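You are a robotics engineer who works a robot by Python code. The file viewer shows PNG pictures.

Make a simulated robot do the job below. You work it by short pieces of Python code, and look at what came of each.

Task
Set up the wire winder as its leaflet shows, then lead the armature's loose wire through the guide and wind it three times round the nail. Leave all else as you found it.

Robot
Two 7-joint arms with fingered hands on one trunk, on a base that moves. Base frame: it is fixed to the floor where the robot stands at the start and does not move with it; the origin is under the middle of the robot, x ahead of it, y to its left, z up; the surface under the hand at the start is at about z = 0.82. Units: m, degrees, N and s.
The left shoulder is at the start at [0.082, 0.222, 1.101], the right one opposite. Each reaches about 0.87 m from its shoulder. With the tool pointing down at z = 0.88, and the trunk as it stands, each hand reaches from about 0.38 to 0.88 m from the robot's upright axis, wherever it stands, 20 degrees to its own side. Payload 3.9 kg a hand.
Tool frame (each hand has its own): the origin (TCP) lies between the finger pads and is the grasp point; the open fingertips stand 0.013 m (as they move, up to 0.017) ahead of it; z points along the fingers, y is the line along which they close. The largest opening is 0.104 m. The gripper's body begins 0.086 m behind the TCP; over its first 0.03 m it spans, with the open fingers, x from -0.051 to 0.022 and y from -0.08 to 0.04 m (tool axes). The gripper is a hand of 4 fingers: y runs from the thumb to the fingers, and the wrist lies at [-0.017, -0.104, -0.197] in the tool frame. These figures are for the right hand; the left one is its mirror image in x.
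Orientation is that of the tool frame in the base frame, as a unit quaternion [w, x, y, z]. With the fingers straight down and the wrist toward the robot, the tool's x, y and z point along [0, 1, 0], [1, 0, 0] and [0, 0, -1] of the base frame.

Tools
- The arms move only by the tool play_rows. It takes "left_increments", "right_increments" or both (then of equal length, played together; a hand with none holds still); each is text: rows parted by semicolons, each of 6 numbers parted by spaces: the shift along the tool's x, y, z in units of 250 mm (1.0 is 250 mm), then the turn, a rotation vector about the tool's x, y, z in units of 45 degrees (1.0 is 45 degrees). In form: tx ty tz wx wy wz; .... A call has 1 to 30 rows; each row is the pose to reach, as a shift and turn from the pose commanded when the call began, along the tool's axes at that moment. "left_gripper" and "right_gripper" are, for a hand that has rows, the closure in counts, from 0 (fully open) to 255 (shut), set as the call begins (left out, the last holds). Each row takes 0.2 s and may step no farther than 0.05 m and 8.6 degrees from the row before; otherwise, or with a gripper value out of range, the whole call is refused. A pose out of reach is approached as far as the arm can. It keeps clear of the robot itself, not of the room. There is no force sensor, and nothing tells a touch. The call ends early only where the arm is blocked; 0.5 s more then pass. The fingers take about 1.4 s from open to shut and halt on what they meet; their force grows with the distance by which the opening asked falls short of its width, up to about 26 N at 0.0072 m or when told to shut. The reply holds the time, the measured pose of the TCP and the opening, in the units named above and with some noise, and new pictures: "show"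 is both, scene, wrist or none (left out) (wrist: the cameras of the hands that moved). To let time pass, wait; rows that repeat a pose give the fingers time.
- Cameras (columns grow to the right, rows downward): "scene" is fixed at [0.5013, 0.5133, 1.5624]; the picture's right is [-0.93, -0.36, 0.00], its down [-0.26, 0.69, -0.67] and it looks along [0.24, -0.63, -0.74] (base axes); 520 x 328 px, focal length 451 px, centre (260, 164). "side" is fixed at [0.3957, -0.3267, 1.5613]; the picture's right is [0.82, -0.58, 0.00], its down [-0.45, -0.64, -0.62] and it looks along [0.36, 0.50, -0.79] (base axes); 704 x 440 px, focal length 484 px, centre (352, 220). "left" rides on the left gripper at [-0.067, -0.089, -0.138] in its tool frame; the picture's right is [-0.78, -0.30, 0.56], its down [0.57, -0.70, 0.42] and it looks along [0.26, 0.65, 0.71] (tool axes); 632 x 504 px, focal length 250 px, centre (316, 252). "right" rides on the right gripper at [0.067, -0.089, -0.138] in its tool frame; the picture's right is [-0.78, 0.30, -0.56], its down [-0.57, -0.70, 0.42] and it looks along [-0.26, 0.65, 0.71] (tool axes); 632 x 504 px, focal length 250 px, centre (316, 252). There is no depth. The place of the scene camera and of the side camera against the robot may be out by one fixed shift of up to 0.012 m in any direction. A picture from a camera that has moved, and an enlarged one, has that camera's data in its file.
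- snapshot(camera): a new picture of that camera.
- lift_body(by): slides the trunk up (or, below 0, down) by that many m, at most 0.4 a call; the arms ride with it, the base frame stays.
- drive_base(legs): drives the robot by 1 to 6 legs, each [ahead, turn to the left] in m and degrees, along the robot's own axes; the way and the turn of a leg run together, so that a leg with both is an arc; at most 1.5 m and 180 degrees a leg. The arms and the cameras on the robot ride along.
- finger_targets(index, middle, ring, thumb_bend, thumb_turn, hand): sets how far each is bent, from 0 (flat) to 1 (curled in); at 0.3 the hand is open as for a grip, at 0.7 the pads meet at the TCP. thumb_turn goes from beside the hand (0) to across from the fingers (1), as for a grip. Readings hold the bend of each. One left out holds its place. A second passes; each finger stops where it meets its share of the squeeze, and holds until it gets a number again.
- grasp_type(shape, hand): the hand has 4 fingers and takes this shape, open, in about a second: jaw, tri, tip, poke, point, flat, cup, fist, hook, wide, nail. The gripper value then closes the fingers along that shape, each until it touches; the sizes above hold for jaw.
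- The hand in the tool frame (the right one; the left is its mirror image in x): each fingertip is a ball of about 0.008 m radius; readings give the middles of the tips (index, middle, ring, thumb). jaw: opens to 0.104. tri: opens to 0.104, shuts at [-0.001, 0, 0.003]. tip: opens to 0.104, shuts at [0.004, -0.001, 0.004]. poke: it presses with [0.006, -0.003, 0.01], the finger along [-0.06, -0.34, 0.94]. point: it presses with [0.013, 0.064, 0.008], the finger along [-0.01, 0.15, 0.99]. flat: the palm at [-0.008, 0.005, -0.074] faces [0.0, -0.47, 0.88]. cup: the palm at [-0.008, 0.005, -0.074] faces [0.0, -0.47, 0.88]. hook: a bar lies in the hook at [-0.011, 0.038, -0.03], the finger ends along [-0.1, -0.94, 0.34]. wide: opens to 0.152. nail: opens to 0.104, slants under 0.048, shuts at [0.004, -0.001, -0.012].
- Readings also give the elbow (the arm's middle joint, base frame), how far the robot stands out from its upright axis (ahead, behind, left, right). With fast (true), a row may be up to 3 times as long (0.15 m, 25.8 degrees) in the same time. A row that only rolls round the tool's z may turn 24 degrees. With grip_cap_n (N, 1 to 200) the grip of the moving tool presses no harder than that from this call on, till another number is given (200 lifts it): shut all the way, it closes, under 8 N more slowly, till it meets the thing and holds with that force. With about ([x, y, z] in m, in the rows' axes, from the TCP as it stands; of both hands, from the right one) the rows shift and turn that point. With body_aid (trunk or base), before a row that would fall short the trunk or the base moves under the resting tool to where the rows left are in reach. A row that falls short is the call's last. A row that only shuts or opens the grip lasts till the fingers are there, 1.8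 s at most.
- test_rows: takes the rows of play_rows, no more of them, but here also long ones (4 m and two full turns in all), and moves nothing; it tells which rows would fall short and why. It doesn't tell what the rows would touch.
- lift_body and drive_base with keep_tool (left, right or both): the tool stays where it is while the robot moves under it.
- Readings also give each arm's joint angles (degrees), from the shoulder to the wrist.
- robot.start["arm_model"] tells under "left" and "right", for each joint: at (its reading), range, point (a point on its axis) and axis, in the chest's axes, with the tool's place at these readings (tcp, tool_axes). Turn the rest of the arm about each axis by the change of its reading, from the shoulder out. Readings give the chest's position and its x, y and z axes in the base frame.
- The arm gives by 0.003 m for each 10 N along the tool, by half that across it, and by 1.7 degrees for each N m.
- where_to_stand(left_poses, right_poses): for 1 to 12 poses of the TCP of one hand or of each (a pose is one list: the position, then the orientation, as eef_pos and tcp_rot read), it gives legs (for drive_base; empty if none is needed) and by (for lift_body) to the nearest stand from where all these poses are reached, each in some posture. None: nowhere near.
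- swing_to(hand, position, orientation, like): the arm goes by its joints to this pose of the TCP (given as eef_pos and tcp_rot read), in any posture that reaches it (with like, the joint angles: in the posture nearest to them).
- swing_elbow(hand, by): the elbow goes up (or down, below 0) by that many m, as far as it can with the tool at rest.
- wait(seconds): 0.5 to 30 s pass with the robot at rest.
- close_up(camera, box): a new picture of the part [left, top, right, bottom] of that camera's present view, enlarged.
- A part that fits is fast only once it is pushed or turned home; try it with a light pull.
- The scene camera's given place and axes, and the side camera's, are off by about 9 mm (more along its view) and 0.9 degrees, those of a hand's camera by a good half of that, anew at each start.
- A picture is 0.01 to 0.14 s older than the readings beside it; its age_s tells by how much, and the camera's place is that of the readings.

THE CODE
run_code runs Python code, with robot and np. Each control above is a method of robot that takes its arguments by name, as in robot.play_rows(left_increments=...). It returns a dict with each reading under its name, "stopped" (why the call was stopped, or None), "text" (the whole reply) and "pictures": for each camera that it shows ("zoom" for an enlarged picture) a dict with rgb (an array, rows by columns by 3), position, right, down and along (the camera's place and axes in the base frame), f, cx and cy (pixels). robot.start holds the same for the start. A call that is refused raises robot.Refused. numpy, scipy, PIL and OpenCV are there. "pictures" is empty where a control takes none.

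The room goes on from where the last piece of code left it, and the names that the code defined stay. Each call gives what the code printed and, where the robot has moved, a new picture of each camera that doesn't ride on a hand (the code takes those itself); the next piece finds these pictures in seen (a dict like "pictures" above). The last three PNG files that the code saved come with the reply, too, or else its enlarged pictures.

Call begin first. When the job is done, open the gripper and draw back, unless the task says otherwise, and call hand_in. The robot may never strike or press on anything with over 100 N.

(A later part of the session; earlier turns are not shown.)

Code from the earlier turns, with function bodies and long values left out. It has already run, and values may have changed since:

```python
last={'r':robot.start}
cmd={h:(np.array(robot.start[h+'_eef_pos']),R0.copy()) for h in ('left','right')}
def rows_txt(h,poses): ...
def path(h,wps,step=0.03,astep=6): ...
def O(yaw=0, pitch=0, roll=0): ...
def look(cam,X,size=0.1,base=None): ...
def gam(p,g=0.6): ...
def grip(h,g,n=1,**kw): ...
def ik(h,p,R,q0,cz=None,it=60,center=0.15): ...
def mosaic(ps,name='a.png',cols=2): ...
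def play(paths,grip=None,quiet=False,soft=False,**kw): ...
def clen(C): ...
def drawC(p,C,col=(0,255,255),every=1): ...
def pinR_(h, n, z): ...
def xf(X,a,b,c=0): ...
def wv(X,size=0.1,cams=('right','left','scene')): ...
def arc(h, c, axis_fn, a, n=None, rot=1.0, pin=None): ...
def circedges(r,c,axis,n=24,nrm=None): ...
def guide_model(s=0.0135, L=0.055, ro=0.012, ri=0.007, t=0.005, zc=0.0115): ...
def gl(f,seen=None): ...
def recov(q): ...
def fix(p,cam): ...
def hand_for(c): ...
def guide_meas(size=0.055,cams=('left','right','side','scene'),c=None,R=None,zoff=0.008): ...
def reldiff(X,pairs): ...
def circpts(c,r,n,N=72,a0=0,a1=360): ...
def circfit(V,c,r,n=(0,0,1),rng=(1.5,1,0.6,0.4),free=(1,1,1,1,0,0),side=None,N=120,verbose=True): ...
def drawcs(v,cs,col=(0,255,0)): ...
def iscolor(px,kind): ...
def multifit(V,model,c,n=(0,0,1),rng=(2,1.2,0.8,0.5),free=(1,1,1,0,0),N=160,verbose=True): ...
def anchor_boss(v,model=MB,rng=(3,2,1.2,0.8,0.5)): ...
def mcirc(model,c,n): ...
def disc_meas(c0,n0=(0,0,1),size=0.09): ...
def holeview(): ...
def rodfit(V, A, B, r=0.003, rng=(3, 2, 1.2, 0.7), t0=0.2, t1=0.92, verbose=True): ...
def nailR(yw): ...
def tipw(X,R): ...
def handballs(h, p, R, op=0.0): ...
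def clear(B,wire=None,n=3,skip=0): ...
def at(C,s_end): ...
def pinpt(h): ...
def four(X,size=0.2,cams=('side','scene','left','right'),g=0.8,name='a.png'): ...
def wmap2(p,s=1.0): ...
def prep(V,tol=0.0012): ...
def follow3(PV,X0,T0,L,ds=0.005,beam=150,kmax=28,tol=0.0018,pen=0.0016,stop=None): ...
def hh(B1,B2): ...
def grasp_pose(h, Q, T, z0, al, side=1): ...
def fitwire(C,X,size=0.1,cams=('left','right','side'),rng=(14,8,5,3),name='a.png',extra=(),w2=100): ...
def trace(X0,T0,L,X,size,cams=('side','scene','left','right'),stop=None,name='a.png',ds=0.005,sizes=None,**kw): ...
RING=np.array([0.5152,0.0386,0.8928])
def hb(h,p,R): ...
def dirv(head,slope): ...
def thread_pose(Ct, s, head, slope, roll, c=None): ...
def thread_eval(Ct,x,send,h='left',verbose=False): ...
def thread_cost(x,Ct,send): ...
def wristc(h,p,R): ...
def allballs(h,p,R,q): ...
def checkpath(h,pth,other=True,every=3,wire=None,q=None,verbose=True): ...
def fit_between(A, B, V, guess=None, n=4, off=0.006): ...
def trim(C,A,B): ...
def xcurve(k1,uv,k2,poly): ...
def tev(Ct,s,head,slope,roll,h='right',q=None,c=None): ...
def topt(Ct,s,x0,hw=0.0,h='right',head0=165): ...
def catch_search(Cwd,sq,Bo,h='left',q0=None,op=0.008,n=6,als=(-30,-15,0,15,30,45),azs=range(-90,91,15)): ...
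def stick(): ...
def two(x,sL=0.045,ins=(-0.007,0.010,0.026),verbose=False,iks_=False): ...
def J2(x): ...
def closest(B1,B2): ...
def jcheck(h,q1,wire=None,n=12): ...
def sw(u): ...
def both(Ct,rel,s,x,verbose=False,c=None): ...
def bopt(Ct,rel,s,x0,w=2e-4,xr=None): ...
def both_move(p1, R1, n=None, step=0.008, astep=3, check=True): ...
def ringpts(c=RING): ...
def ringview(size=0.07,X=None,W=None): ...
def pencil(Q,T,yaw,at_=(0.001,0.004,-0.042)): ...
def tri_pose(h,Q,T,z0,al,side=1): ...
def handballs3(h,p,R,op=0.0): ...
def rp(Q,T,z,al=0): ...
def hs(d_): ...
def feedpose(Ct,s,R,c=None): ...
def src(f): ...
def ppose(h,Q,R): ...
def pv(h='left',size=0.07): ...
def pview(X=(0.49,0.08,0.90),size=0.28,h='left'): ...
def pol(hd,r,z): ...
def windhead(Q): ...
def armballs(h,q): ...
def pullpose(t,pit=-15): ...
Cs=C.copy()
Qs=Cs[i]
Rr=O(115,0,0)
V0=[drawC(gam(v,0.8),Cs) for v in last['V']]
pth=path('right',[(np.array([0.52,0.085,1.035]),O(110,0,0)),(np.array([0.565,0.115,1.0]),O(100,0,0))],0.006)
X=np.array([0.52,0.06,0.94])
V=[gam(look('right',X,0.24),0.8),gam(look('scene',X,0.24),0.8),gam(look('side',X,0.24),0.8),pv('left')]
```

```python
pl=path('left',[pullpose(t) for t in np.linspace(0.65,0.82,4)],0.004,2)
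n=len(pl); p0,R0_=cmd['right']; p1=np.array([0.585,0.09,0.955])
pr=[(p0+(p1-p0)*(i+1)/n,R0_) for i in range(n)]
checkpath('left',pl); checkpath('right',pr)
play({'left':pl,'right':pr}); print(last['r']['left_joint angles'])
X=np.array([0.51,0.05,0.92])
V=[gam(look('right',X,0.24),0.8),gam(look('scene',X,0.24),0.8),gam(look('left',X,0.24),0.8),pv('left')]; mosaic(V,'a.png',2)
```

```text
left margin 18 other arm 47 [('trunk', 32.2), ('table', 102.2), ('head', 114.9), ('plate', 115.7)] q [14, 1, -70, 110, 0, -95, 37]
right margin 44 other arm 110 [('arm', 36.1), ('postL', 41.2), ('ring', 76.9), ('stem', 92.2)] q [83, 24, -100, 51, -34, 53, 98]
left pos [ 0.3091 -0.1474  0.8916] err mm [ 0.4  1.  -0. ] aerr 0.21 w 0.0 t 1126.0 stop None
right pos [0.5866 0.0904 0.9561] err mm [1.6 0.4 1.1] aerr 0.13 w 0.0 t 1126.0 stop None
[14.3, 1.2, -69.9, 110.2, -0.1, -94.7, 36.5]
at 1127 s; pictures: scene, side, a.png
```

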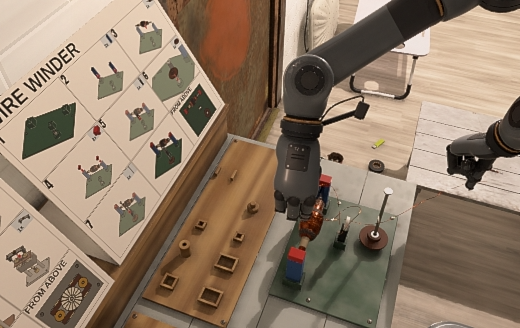

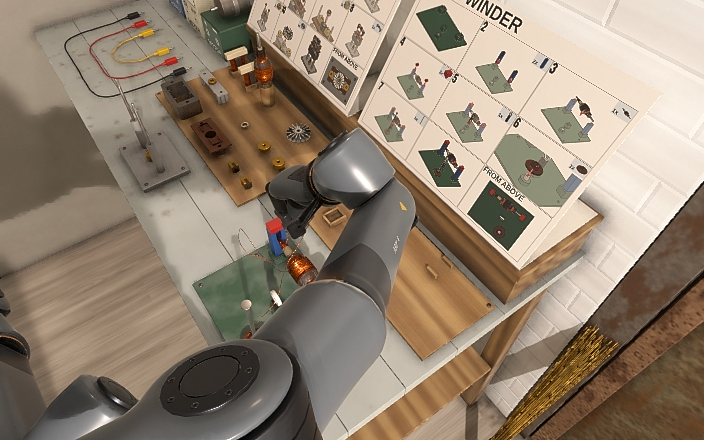

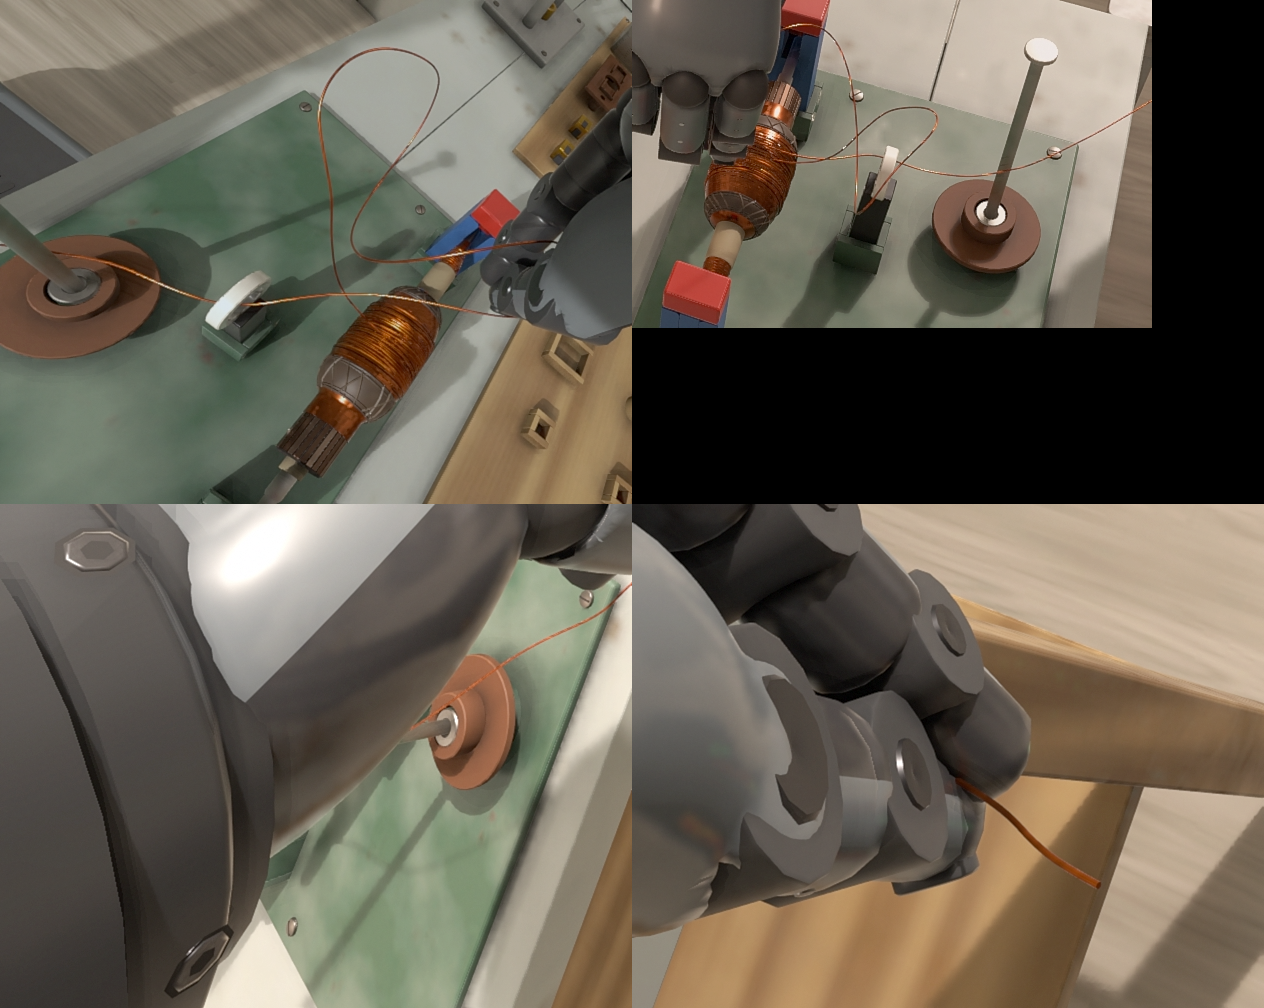

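```python
pl=path('left',[pullpose(t) for t in np.linspace(0.87,1.1,5)],0.004,2)
n=len(pl); p0,R0_=cmd['right']; p1=np.array([0.567,0.078,0.942])
pr=[(p0+(p1-p0)*(i+1)/n,R0_) for i in range(n)]
checkpath('left',pl); checkpath('right',pr)
print(robot.test_rows(left_increments=rows_txt('left',pl),right_increments=rows_txt('right',pr))['text'][:200]); print(last['r']['left_elbow'],last['r']['right_elbow'])
```

```text
left margin 17 other arm -10 [('trunk', 52.9), ('table', 101.5), ('plate', 129.1), ('A_head', 142.1)] q [35, -5, -78, 96, 13, -95, 65]
right margin 44 other arm 29 [('arm', 22.4), ('postL', 41.1), ('ring', 51.7), ('stem', 68.0)] q [82, 28, -99, 58, -37, 50, 100]
every row is in reach
left fingertips at the last pose, as now bent (base frame): [[0.305, -0.232, 0.888], [0.323, -0.221, 0.945], [0.332, -0.204, 0.954], [0.306, -0.221, 0.889]]
right fingertips at t
[0.1477, 0.2005, 0.988] [0.3799, -0.2348, 1.2584]
at 1129 s; pictures: scene, side
```

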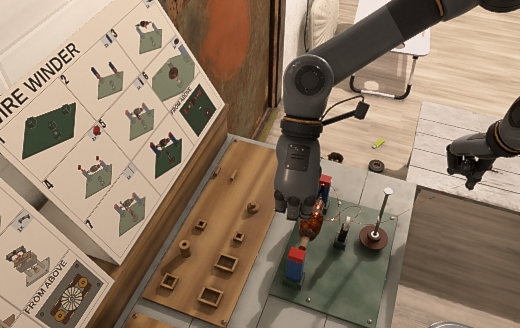

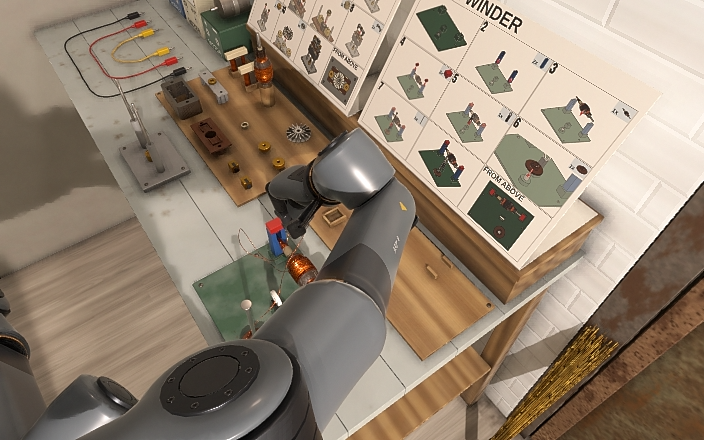

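```python
pl=path('left',[pullpose(t,pit) for t,pit in zip(np.linspace(0.87,1.1,5),np.linspace(-10,8,5))],0.004,2)
n=len(pl); p0,R0_=cmd['right']; p1=np.array([0.567,0.078,0.942])
pr=[(p0+(p1-p0)*(i+1)/n,R0_) for i in range(n)]
_,mg,oh,_=checkpath('left',pl)
assert oh>0.015 and mg>5
play({'left':pl,'right':pr}); print(last['r']['left_joint angles'])
X=np.array([0.51,0.05,0.92])
V=[gam(look('right',X,0.24),0.8),gam(look('scene',X,0.24),0.8),gam(look('left',X,0.34),0.8),pv('left')]; mosaic(V,'a.png',2)
```

```text
left margin 21 other arm 31 [('trunk', 6.8), ('table', 103.0), ('plate', 129.7), ('A_head', 143.0)] q [20, 0, -85, 101, -22, -82, 66]
left pos [ 0.3075 -0.2248  0.8925] err mm [0.2 0.3 0.4] aerr 0.15 w 0.0 t 1135.6 stop None
right pos [0.5671 0.0785 0.9413] err mm [ 0.1  0.5 -0.7] aerr 0.13 w 0.0 t 1135.6 stop None
[16.9, -1.4, -84.1, 99.8, -23.8, -80.9, 62.9]
at 1137 s; pictures: scene, side, a.png
```

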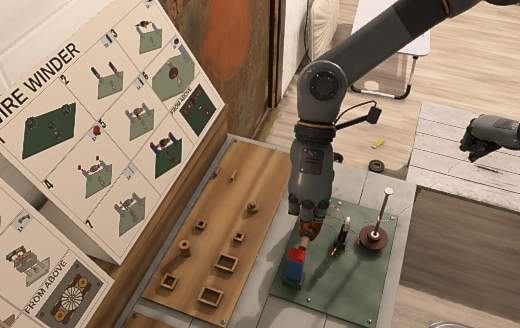

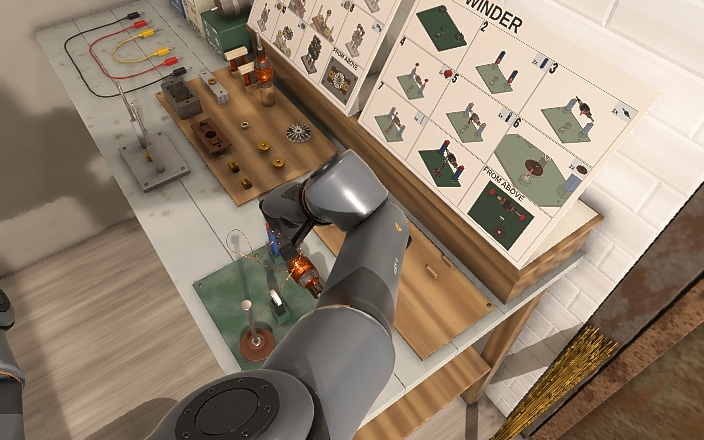

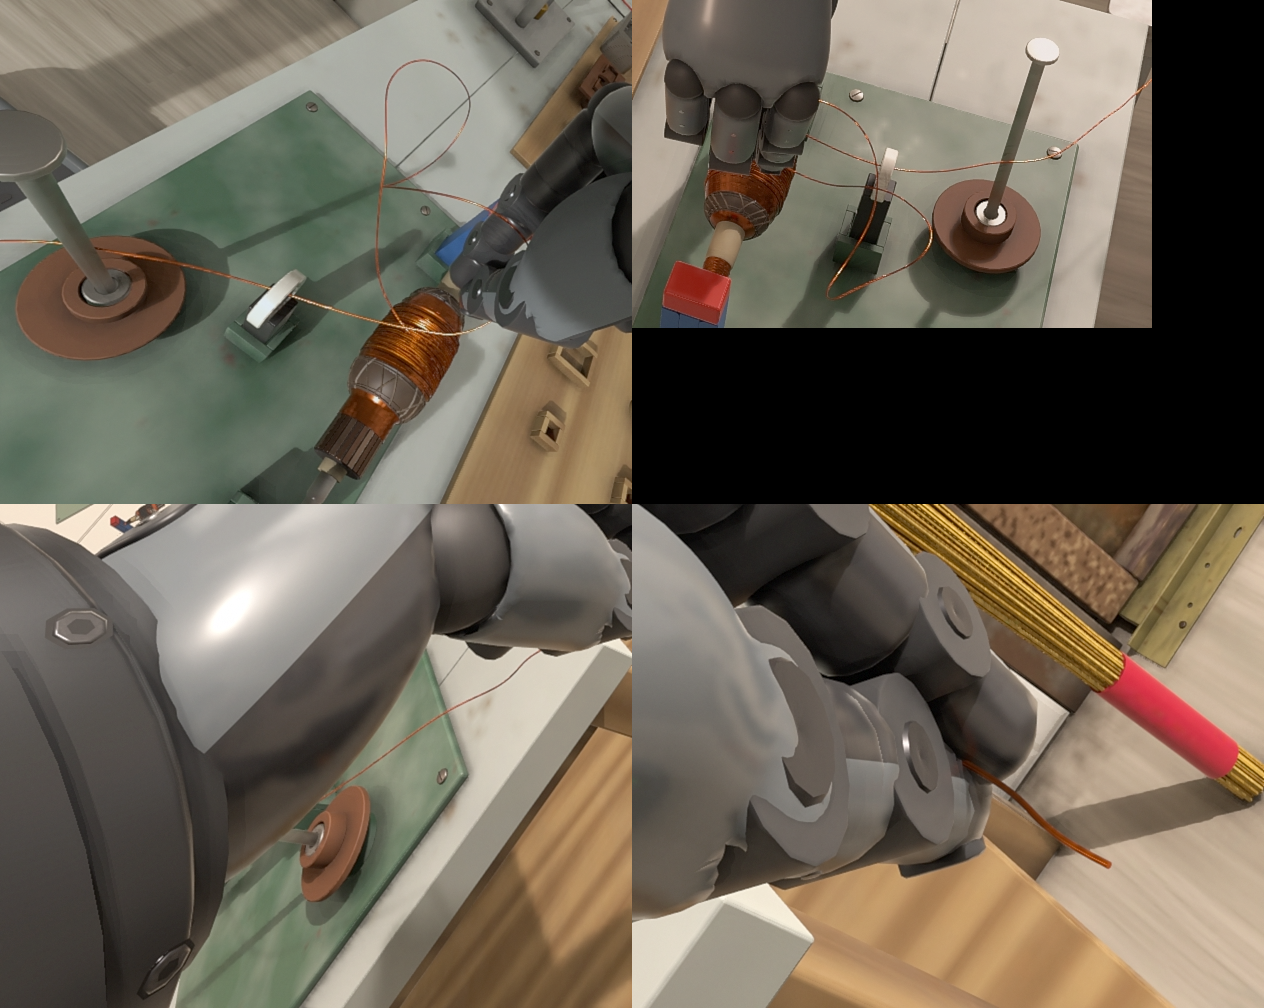

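```python
wps=[(np.array([0.60,0.078,0.94]),O(70,5,0)),(np.array([0.64,0.078,0.93]),O(45,10,0)),(np.array([0.68,0.078,0.915]),O(25,10,0)),(np.array([0.71,0.078,0.90]),O(20,15,0))]
pth=path('right',wps,0.006,3); checkpath('right',pth)
print(robot.test_rows(right_increments=rows_txt('right',wps))['text'][:300])
X=np.array([0.68,0.06,0.85]); V=[gam(look('scene',X,0.3),0.8),gam(look('right',X,0.3),0.8)]; mosaic(V,'a.png',2)
```

```text
right margin 8 other arm 34 [('arm', 21.2), ('A_head', 36.9), ('postL', 39.4), ('A_nail', 44.3)] q [89, 18, -125, 65, 20, -25, 120]
every row is in reach
right fingertips at the last pose, as now bent (base frame): [[0.71, 0.086, 0.897], [0.699, 0.062, 0.952], [0.701, 0.043, 0.96], [0.707, 0.075, 0.896]]
at 1139 s; pictures: scene, side, a.png
```

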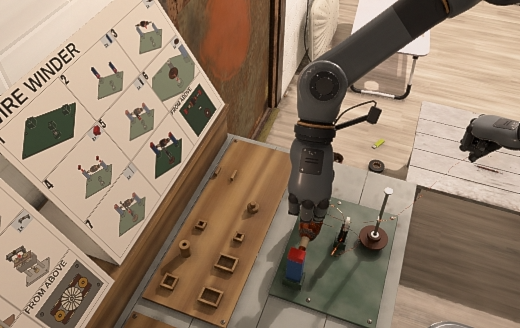

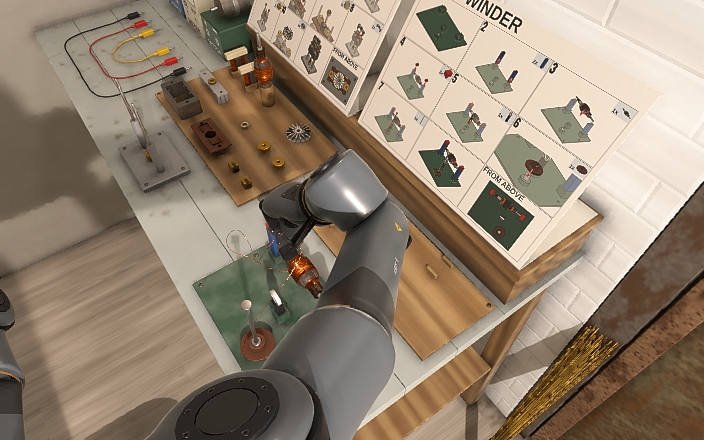

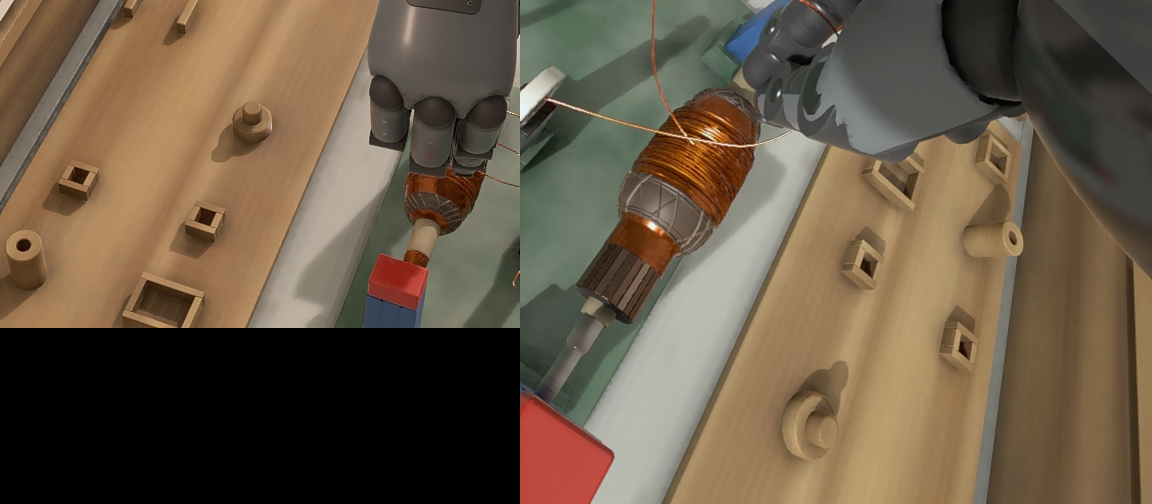

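```python
wps=[(np.array([0.60,0.078,0.94]),O(75,0,0)),(np.array([0.645,0.078,0.93]),O(55,0,0))]
pth=path('right',wps,0.005,3); checkpath('right',pth)
play({'right':pth}); print(last['r']['right_joint angles'])
X=np.array([0.56,0.07,0.92])
V=[gam(look('right',X,0.26),0.8),gam(look('scene',X,0.26),0.8),gam(look('side',X,0.3),0.8),pv('left')]; mosaic(V,'a.png',2)
```

```text
right margin 27 other arm 41 [('arm', 21.4), ('postL', 38.3), ('ring', 54.5), ('stem', 69.8)] q [90, 26, -116, 57, -37, 23, 145]
right pos [0.6462 0.0796 0.9301] err mm [1.2 1.6 0.1] aerr 0.52 w 0.0 t 1145.5 stop None
[91.5, 25.8, -119.1, 58.4, -30.2, 21.4, 141.0]
at 1146 s; pictures: scene, side, a.png
```

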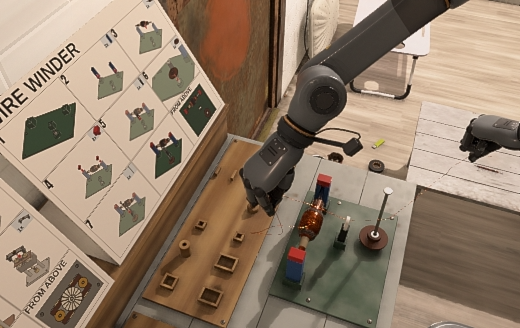

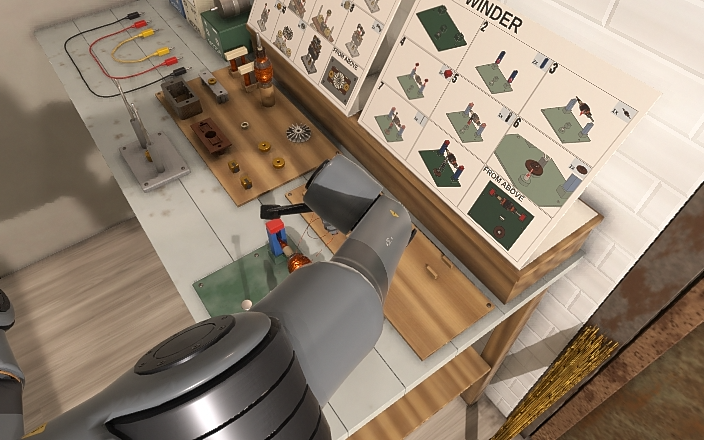

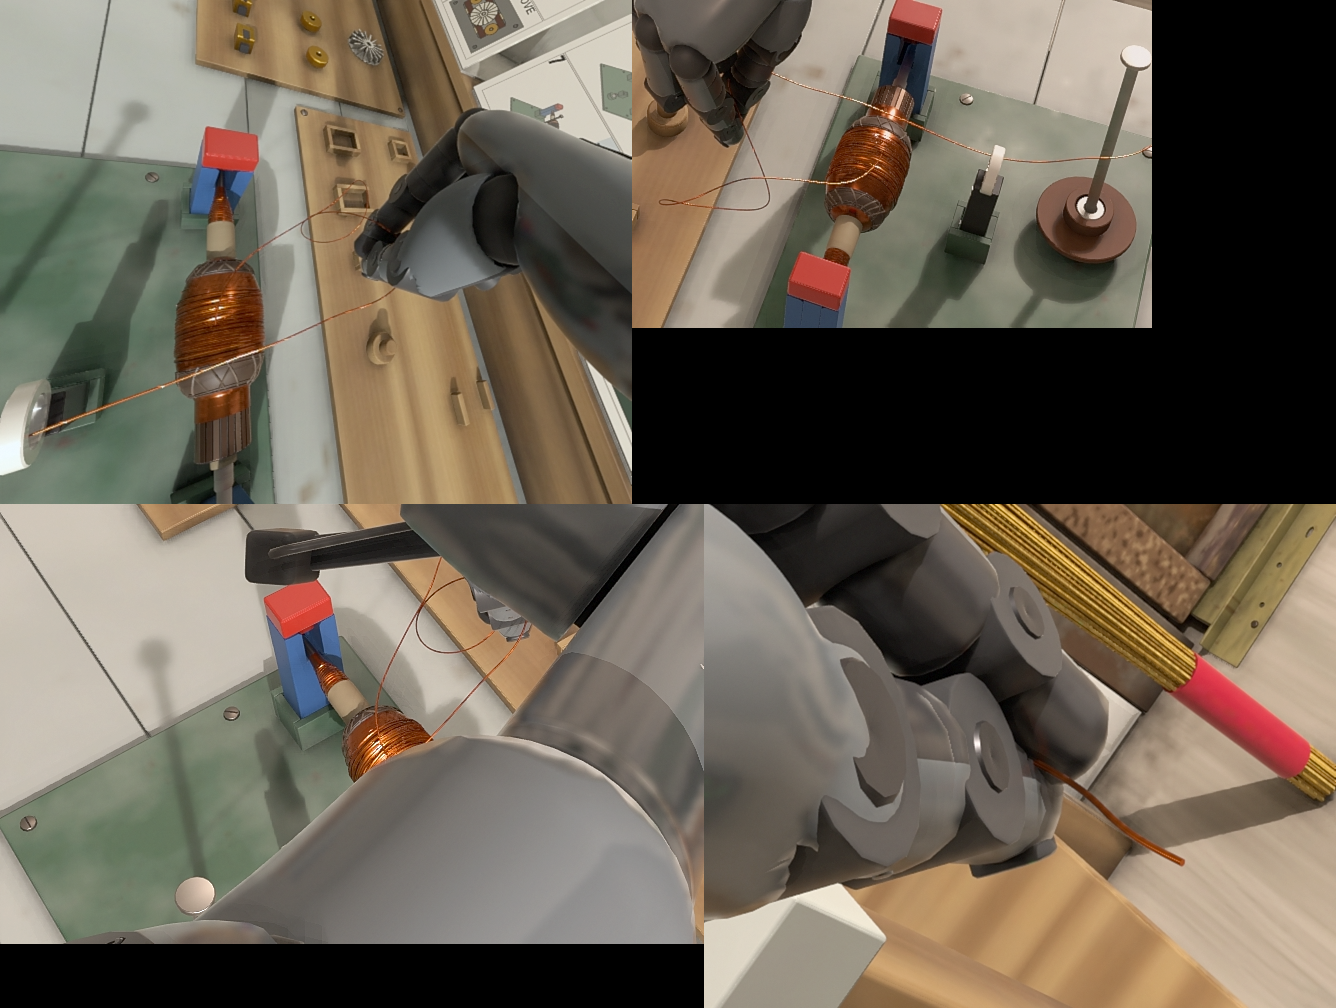

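```python
wps=[(np.array([0.668,0.078,0.905]),O(55,3,0)),(np.array([0.672,0.078,0.872]),O(55,5,0))]
pth=path('right',wps,0.005,3); checkpath('right',pth)
play({'right':pth}); print(last['r']['right_joint angles'])
X=np.array([0.62,0.07,0.90])
V0=[gam(look('right',X,0.26),0.8),gam(look('scene',X,0.26),0.8)]
grip('right',150)
V=V0+[gam(look('right',X,0.26),0.8),gam(look('scene',X,0.26),0.8)]; mosaic(V,'a.png',2)
```

```text
right margin 29 other arm 12 [('table', 39.9), ('A_postR', 42.7), ('arm', 44.7), ('postR', 64.4)] q [77, 19, -108, 42, -30, 21, 127]
right pos [0.6712 0.0789 0.8712] err mm [-0.8  0.9 -0.8] aerr 0.25 w 0.0 t 1151.6 stop None
[77.4, 20.3, -110.5, 44.4, -27.1, 20.1, 125.6]
at 1153 s; pictures: scene, side, a.png
```

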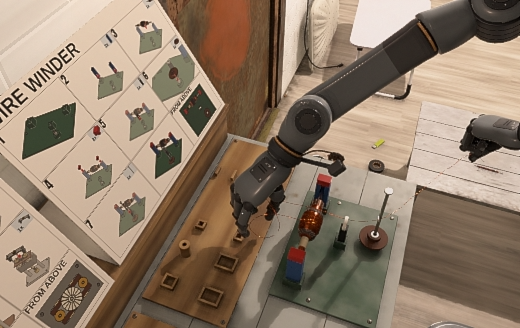

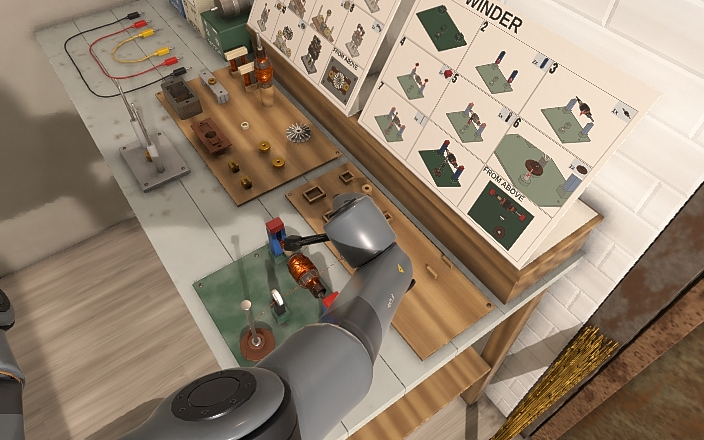

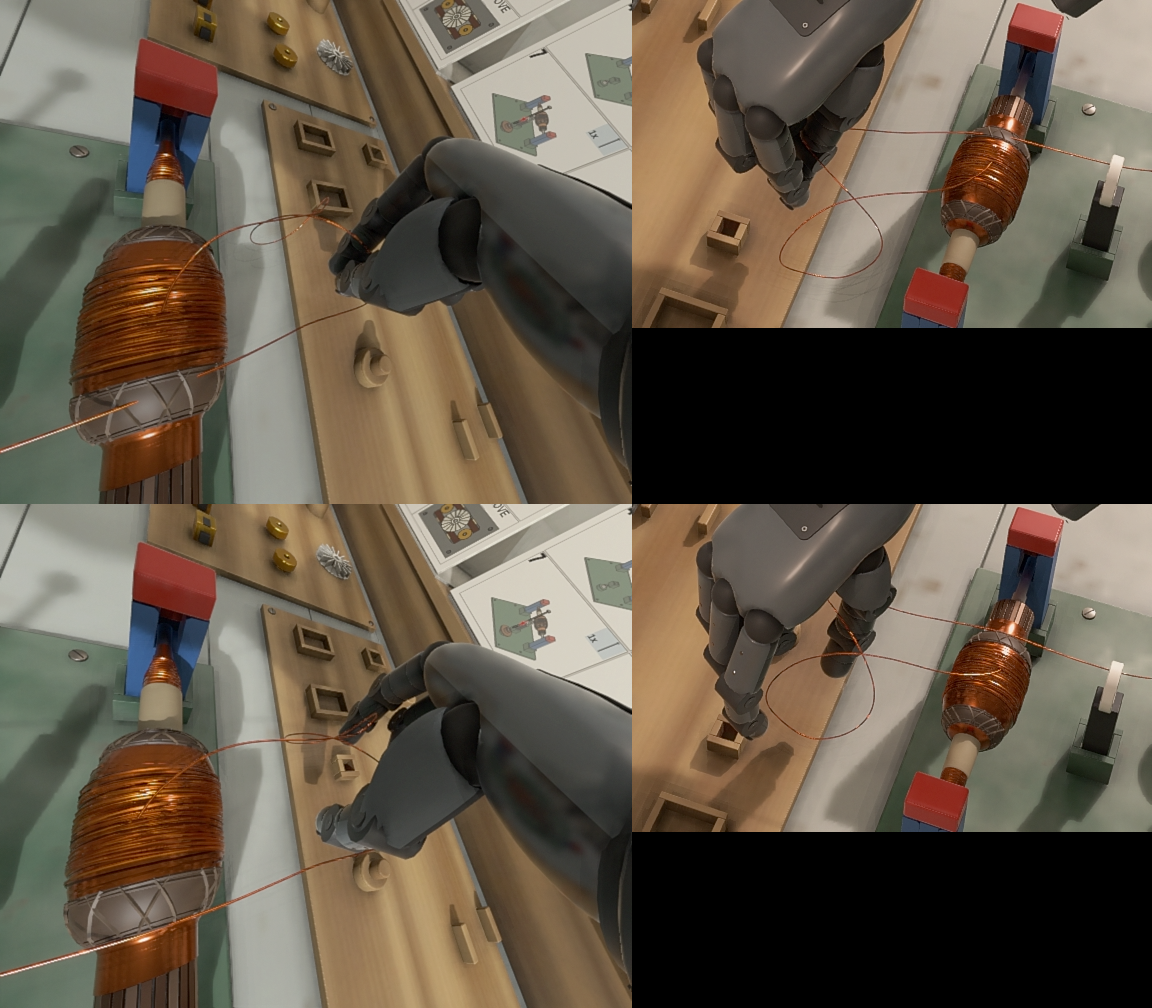

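```python
wps=[(np.array([0.675,0.082,0.95]),O(58,3,0))]
pth=path('right',wps,0.006,3); checkpath('right',pth)
play({'right':pth}); print(last['r']['right_joint angles'])
X=np.array([0.61,0.06,0.91])
V=[gam(look('right',X,0.28),0.8),gam(look('scene',X,0.28),0.8),gam(look('side',X,0.28),0.8),pv()]; mosaic(V,'a.png',2)
```

```text
right margin 36 other arm 16 [('table', 45.5), ('arm', 48.0), ('A_postR', 48.6), ('postR', 69.3)] q [87, 24, -110, 49, -32, 28, 133]
right pos [0.6748 0.0834 0.9499] err mm [-0.2  1.4 -0.1] aerr 0.38 w 0.0428 t 1156.6 stop None
[87.8, 24.6, -112.8, 50.3, -27.8, 26.3, 131.5]
at 1157 s; pictures: scene, side, a.png
```

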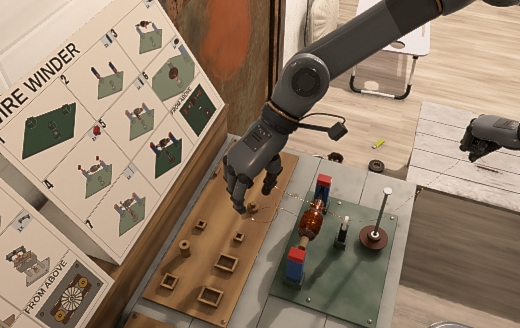

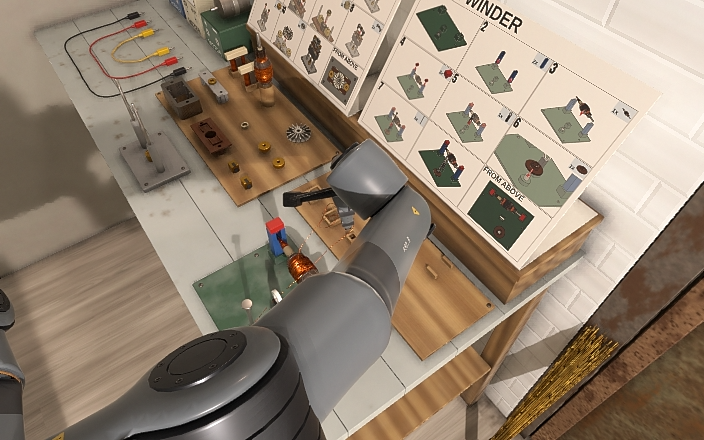

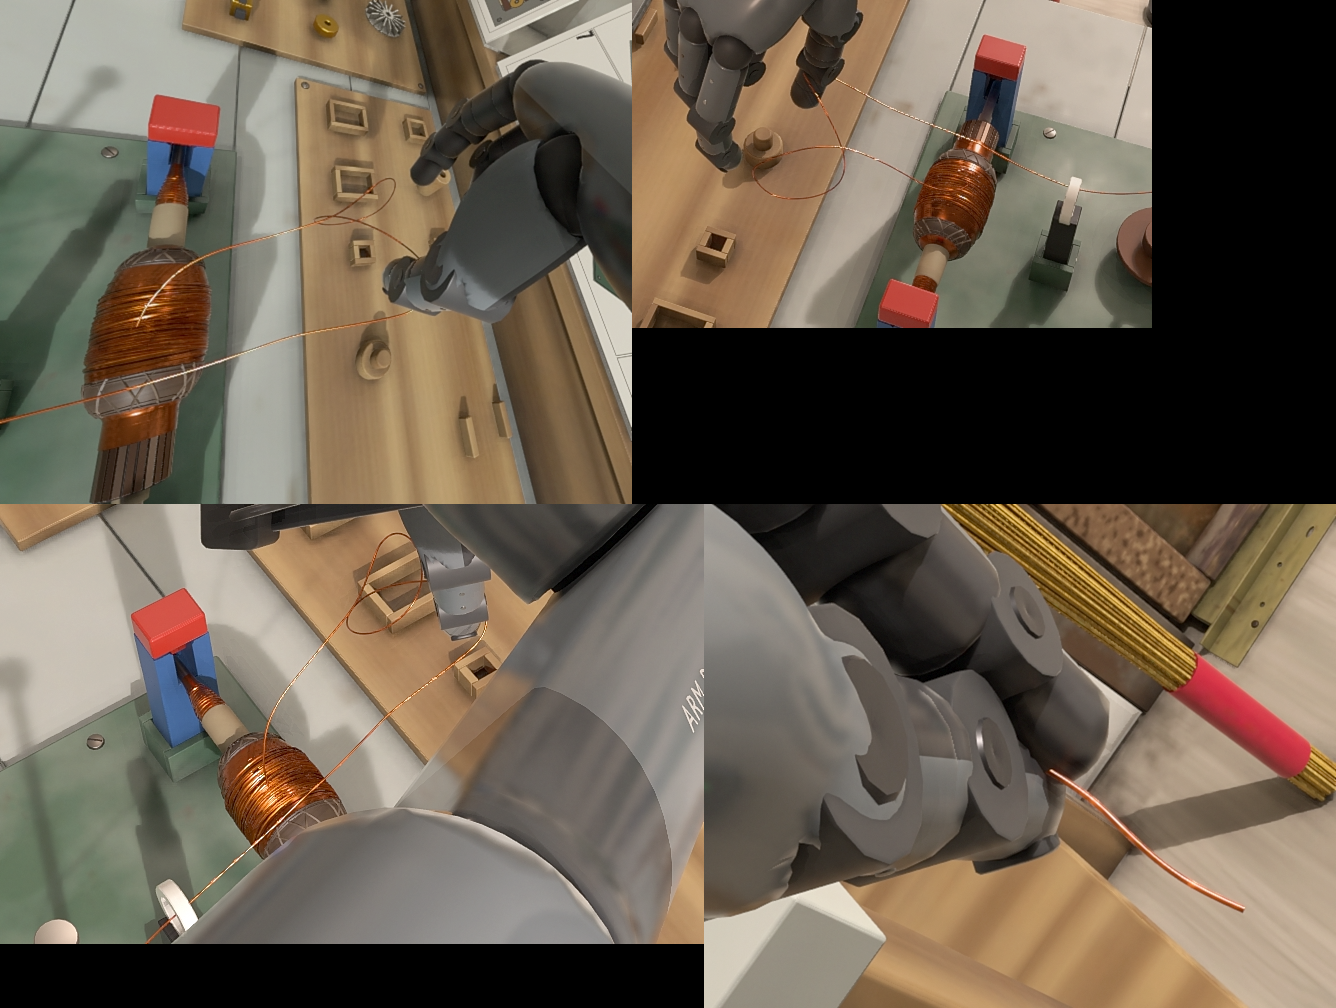

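```python
wps=[(np.array([0.655,0.088,0.96]),O(60,0,0)),(np.array([0.652,0.09,1.0]),O(60,0,0))]
pth=path('right',wps,0.006,3); checkpath('right',pth)
play({'right':pth}); print(last['r']['right_joint angles'])
X=np.array([0.61,0.06,0.93])
V=[gam(look('right',X,0.28),0.8),gam(look('scene',X,0.28),0.8),gam(look('side',X,0.28),0.8),pv()]; mosaic(V,'a.png',2)
```

```text
right margin 32 other arm 41 [('arm', 73.9), ('postL', 74.1), ('postR', 110.4), ('table', 120.7)] q [96, 27, -113, 57, -33, 31, 140]
right pos [0.6541 0.0896 1.0005] err mm [ 2.1 -0.4  0.5] aerr 0.36 w 0.0427 t 1159.1 stop None
[96.8, 27.5, -115.8, 57.7, -29.4, 30.0, 138.3]
at 1159 s; pictures: scene, side, a.png
```

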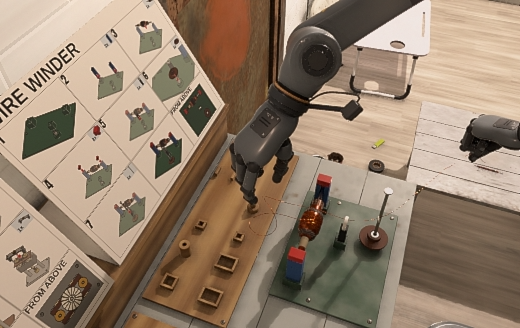

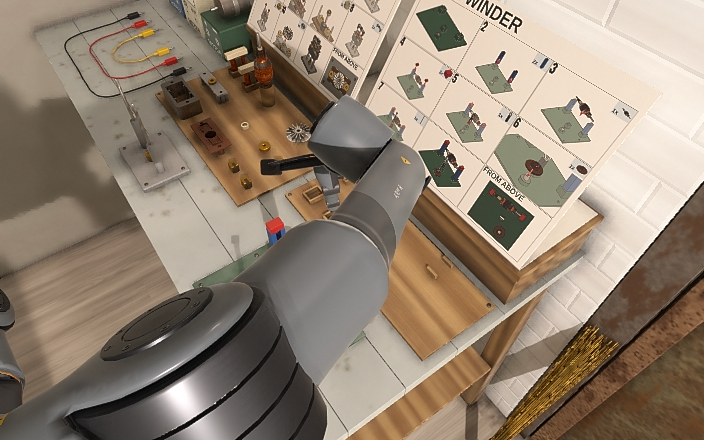

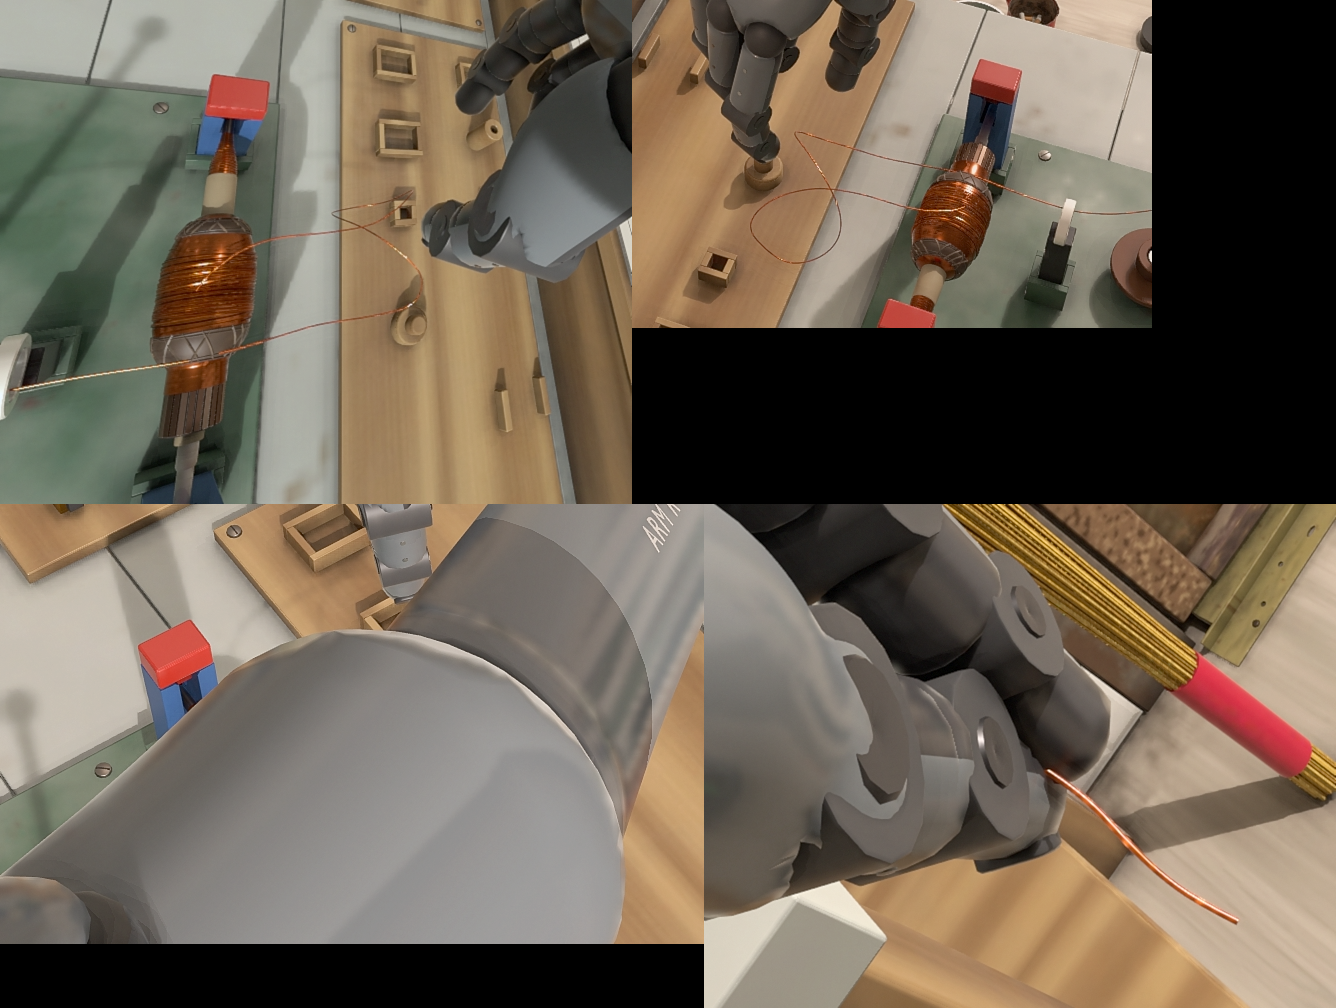

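```python
C,q=trace(RING,[0.9,0.0,0.25],0.50,np.array([0.60,0.07,0.91]),0.24,cams=('scene','right'),stop=np.array([0.577,0.056,0.907]),name=None)
print(len(C)); print(np.c_[C[1::5],q[::5]].round(3))
Q=pinpt('left')
V=[drawC(gam(v,0.8),C) for v in last['V']]+[gam(look('scene',Q,0.1),0.8),pv('left',0.05)]; mosaic(V,'a.png',2)
print(last['r']['left_fingertips'])
```

```text
101
[[ 0.52   0.038  0.894 -0.071]
 [ 0.543  0.032  0.9    1.798]
 [ 0.568  0.032  0.902  1.829]
 [ 0.593  0.033  0.901  1.972]
 [ 0.617  0.035  0.899  1.917]
 [ 0.642  0.035  0.9    1.922]
 [ 0.665  0.039  0.907  1.731]
 [ 0.662  0.053  0.925  1.945]
 [ 0.644  0.064  0.938  1.949]
 [ 0.623  0.071  0.948  1.496]
 [ 0.598  0.07   0.949  1.977]
 [ 0.574  0.065  0.947  1.548]
 [ 0.559  0.057  0.93   1.565]
 [ 0.556  0.058  0.905  1.827]
 [ 0.555  0.058  0.88   1.614]
 [ 0.562  0.059  0.857  1.825]
 [ 0.58   0.053  0.841  1.769]
 [ 0.597  0.04   0.829  1.87 ]
 [ 0.588  0.019  0.826  1.68 ]
 [ 0.58   0.005  0.844  1.342]]
[[-0.0069, 0.0013, 0.0028], [0.0113, -0.0024, -0.0557], [0.0309, -0.0049, -0.0631], [0.0027, -0.0035, 0.0024]]
at 1159 s; pictures: a.png
```

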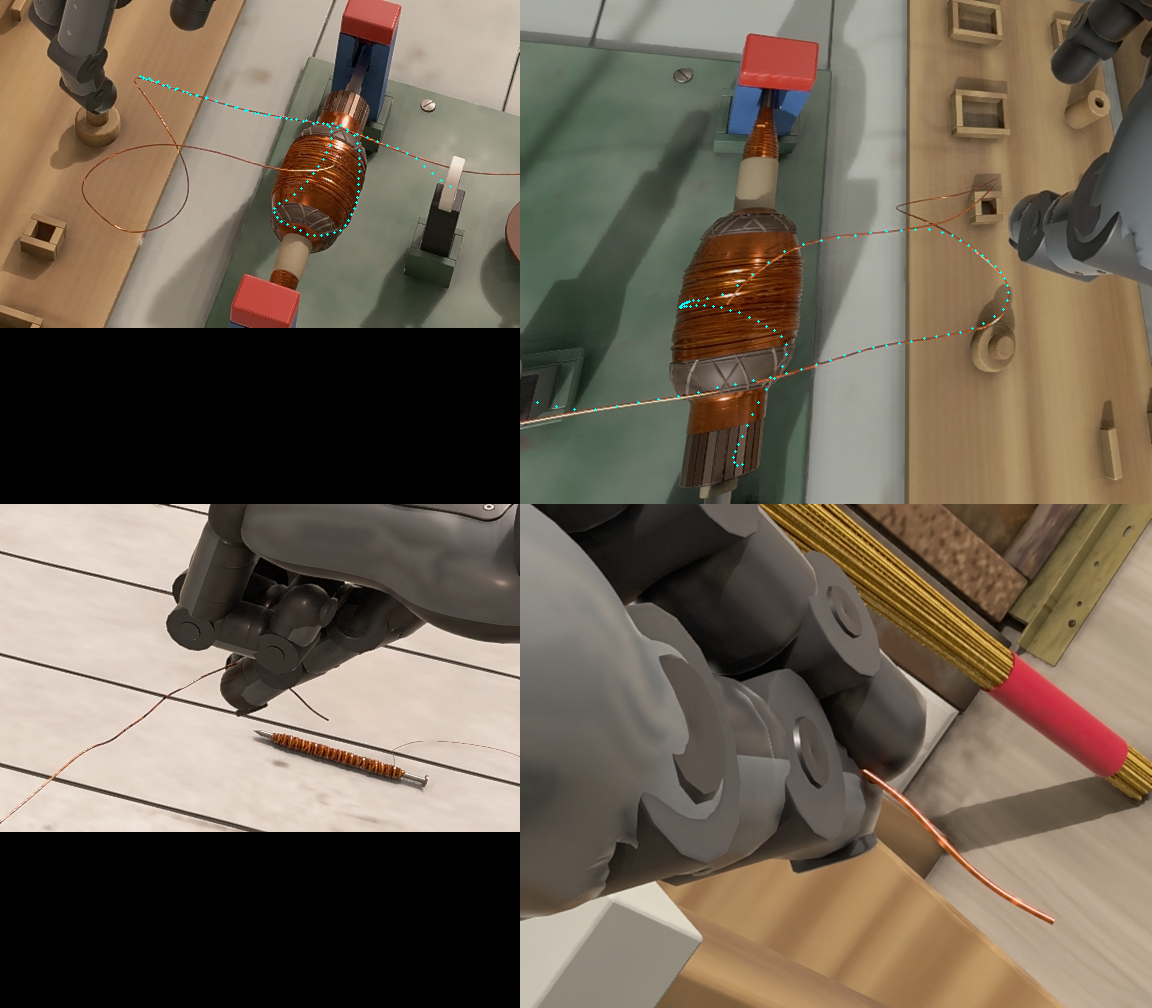

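```python
def scan(h,hs_,yawoff,pit,r,z,q,cz=None,roll=0):
    out=[]; Qs=[]
    for hd in hs_:
        p,R=ppose(h,pol(hd,r,z),O(hd+yawoff,pit,roll)); q,e,m=ik(h,p,R,q,cz=cz,it=40); out.append('%d:%d'%(hd,m if e<0.003 else -99)); Qs.append(q)
    return ' '.join(out),Qs
ql=np.array(last['r']['left_joint angles']); print(ql)
for cz in (1.10,1.267):
  for pit in (-28,-15):
    s,Qs=scan('left',range(237,620,25),-270,pit,0.08,0.92,ql,cz); print('L',cz,pit,s); print('   ',Qs[0].round(),Qs[5].round(),Qs[9].round())
    for off in (90,-90):
        qg=np.array([60,60,-50,110,55,-70,30.]); h0=-off+40
        s1,Q1=scan('right',range(h0,h0+260,25),off,pit,0.08,0.92,qg,cz); s2,Q2=scan('right',range(h0,h0-260,-25),off,pit,0.08,0.92,qg,cz)
        print('R',off,s1,'|',s2); print('   ',Q1[0].round())
```

```text
[ 16.9  -1.4 -84.   99.9 -23.8 -80.9  62.8]
L 1.1 -28 237:20 262:30 287:33 312:34 337:27 362:9 387:1 412:-99 437:-99 462:-99 487:-99 512:-99 537:-99 562:-99 587:23 612:29
    [ 76.  37. -63. 118.  79. -94.  61.] [ 120.   44. -110.  105.  118.  -71.  162.] [ 157.   14. -147.  104.  164.  -63.  172.]
R 90 -50:30 -25:35 0:36 25:36 50:35 75:34 100:34 125:29 150:18 175:9 200:-99 | -50:30 -75:23 -100:14 -125:7 -150:4 -175:5 -200:-99 -225:-99 -250:-99 -275:-99 -300:-99
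    [ 79.  52. -67. 109.  87. -85.  34.]
R -90 130:27 155:20 180:16 205:14 230:14 255:17 280:23 305:29 330:9 355:-99 380:-99 | 130:27 105:33 80:36 55:36 30:32 5:13 -20:4 -45:-99 -70:-99 -95:-99 -120:-99
    [ 87.  38. -71. 117.  86. -85.  57.]
L 1.1 -15 237:15 262:21 287:28 312:30 337:23 362:10 387:1 412:-99 437:-99 462:-99 487:-99 512:-99 537:-99 562:-99 587:-99 612:17
    [ 62.  35. -55. 128.  59. -98.  61.] [ 126.   32. -115.   98.  123.  -79.  162.] [ 147.   17. -147.   93.  164.  -78.  172.]
R 90 -50:23 -25:34 0:40 25:36 50:31 75:27 100:25 125:24 150:23 175:9 200:-99 | -50:23 -75:13 -100:5 -125:2 -150:5 -175:5 -200:-99 -225:-99 -250:-99 -275:-99 -300:-99
    [ 67.  57. -58. 120.  75. -79.  36.]
R -90 130:16 155:11 180:10 205:13 230:20 255:28 280:23 305:20 330:6 355:-99 380:-99 | 130:16 105:22 80:29 55:31 30:27 5:13 -20:3 -45:-99 -70:-99 -95:-99 -120:-99
    [ 77.  42. -67. 128.  69. -83.  61.]
L 1.267 -28 237:17 262:24 287:28 312:30 337:25 362:4 387:-99 412:-99 437:-99 462:-99 487:-99 512:-99 537:-99 562:-99 587:-99 612:-99
    [ 42.  21. -61. 109.  42. -98.  46.] [ 66.  37. -75. 100.  71. -91. 168.] [  10.  -23.   -6.  101.  -43. -115.  172.]
R 90 -50:38 -25:43 0:44 25:44 50:43 75:42 100:42 125:33 150:23 175:14 200:-99 | -50:38 -75:30 -100:21 -125:14 -150:12 -175:0 -200:-99 -225:-99 -250:-99 -275:-99 -300:-99
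    [ 60.  43. -71. 103.  66. -76.  32.]
R -90 130:33 155:27 180:22 205:19 230:19 255:22 280:27 305:34 330:10 355:-99 380:-99 | 130:33 105:36 80:36 55:36 30:29 5:7 -20:0 -45:-99 -70:-99 -95:-99 -120:-99
    [ 65.  29. -79. 110.  60. -80.  54.]
L 1.267 -15 237:22 262:19 287:17 312:18 337:20 362:0 387:-99 412:-99 437:-99 462:-99 487:-99 512:-99 537:-99 562:-99 587:-99 612:-99
    [ 30.  21. -58. 117.  24. -93.  42.] [ 75.  30. -85.  93.  76. -97. 171.] [  26.  -23.   11.   94.  -50. -115.  172.]
R 90 -50:31 -25:41 0:51 25:47 50:41 75:36 100:34 125:33 150:31 175:13 200:-99 | -50:31 -75:22 -100:15 -125:12 -150:9 -175:-99 -200:-99 -225:-99 -250:-99 -275:-99 -300:-99
    [ 50.  49. -66. 113.  53. -68.  34.]
R -90 130:25 155:19 180:17 205:19 230:24 255:32 280:34 305:29 330:7 355:-99 380:-99 | 130:25 105:31 80:28 55:26 30:23 5:4 -20:-99 -45:-99 -70:-99 -95:-99 -120:-99
    [ 55.  34. -78. 119.  41. -76.  57.]
at 1159 s; pictures: none, as the robot has not moved
```

```python
wps=[(np.array([0.65,0.07,1.08]),O(65,0,0)),(np.array([0.62,-0.10,1.12]),O(60,0,0)),(np.array([0.60,-0.22,1.12]),O(50,0,0))]
pth=path('right',wps,0.02,4); checkpath('right',pth)
play({'right':pth}); print(last['r']['right_joint angles'],last['r']['right_elbow'])
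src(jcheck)
V=four(np.array([0.47,-0.03,0.90]),0.55)
```

```text
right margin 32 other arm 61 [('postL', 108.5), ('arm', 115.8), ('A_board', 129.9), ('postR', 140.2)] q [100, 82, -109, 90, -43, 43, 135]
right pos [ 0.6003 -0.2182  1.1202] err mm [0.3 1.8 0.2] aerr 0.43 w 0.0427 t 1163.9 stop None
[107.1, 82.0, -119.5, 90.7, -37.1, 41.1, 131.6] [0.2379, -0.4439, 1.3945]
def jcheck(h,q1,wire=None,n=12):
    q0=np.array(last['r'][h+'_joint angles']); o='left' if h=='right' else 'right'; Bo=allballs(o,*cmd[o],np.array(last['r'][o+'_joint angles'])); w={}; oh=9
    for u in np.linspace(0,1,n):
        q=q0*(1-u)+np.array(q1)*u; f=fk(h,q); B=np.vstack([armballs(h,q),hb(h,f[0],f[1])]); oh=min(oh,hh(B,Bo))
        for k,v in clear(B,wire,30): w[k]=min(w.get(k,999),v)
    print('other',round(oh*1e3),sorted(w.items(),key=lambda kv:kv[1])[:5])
at 1164 s; pictures: scene, side, a.png
```

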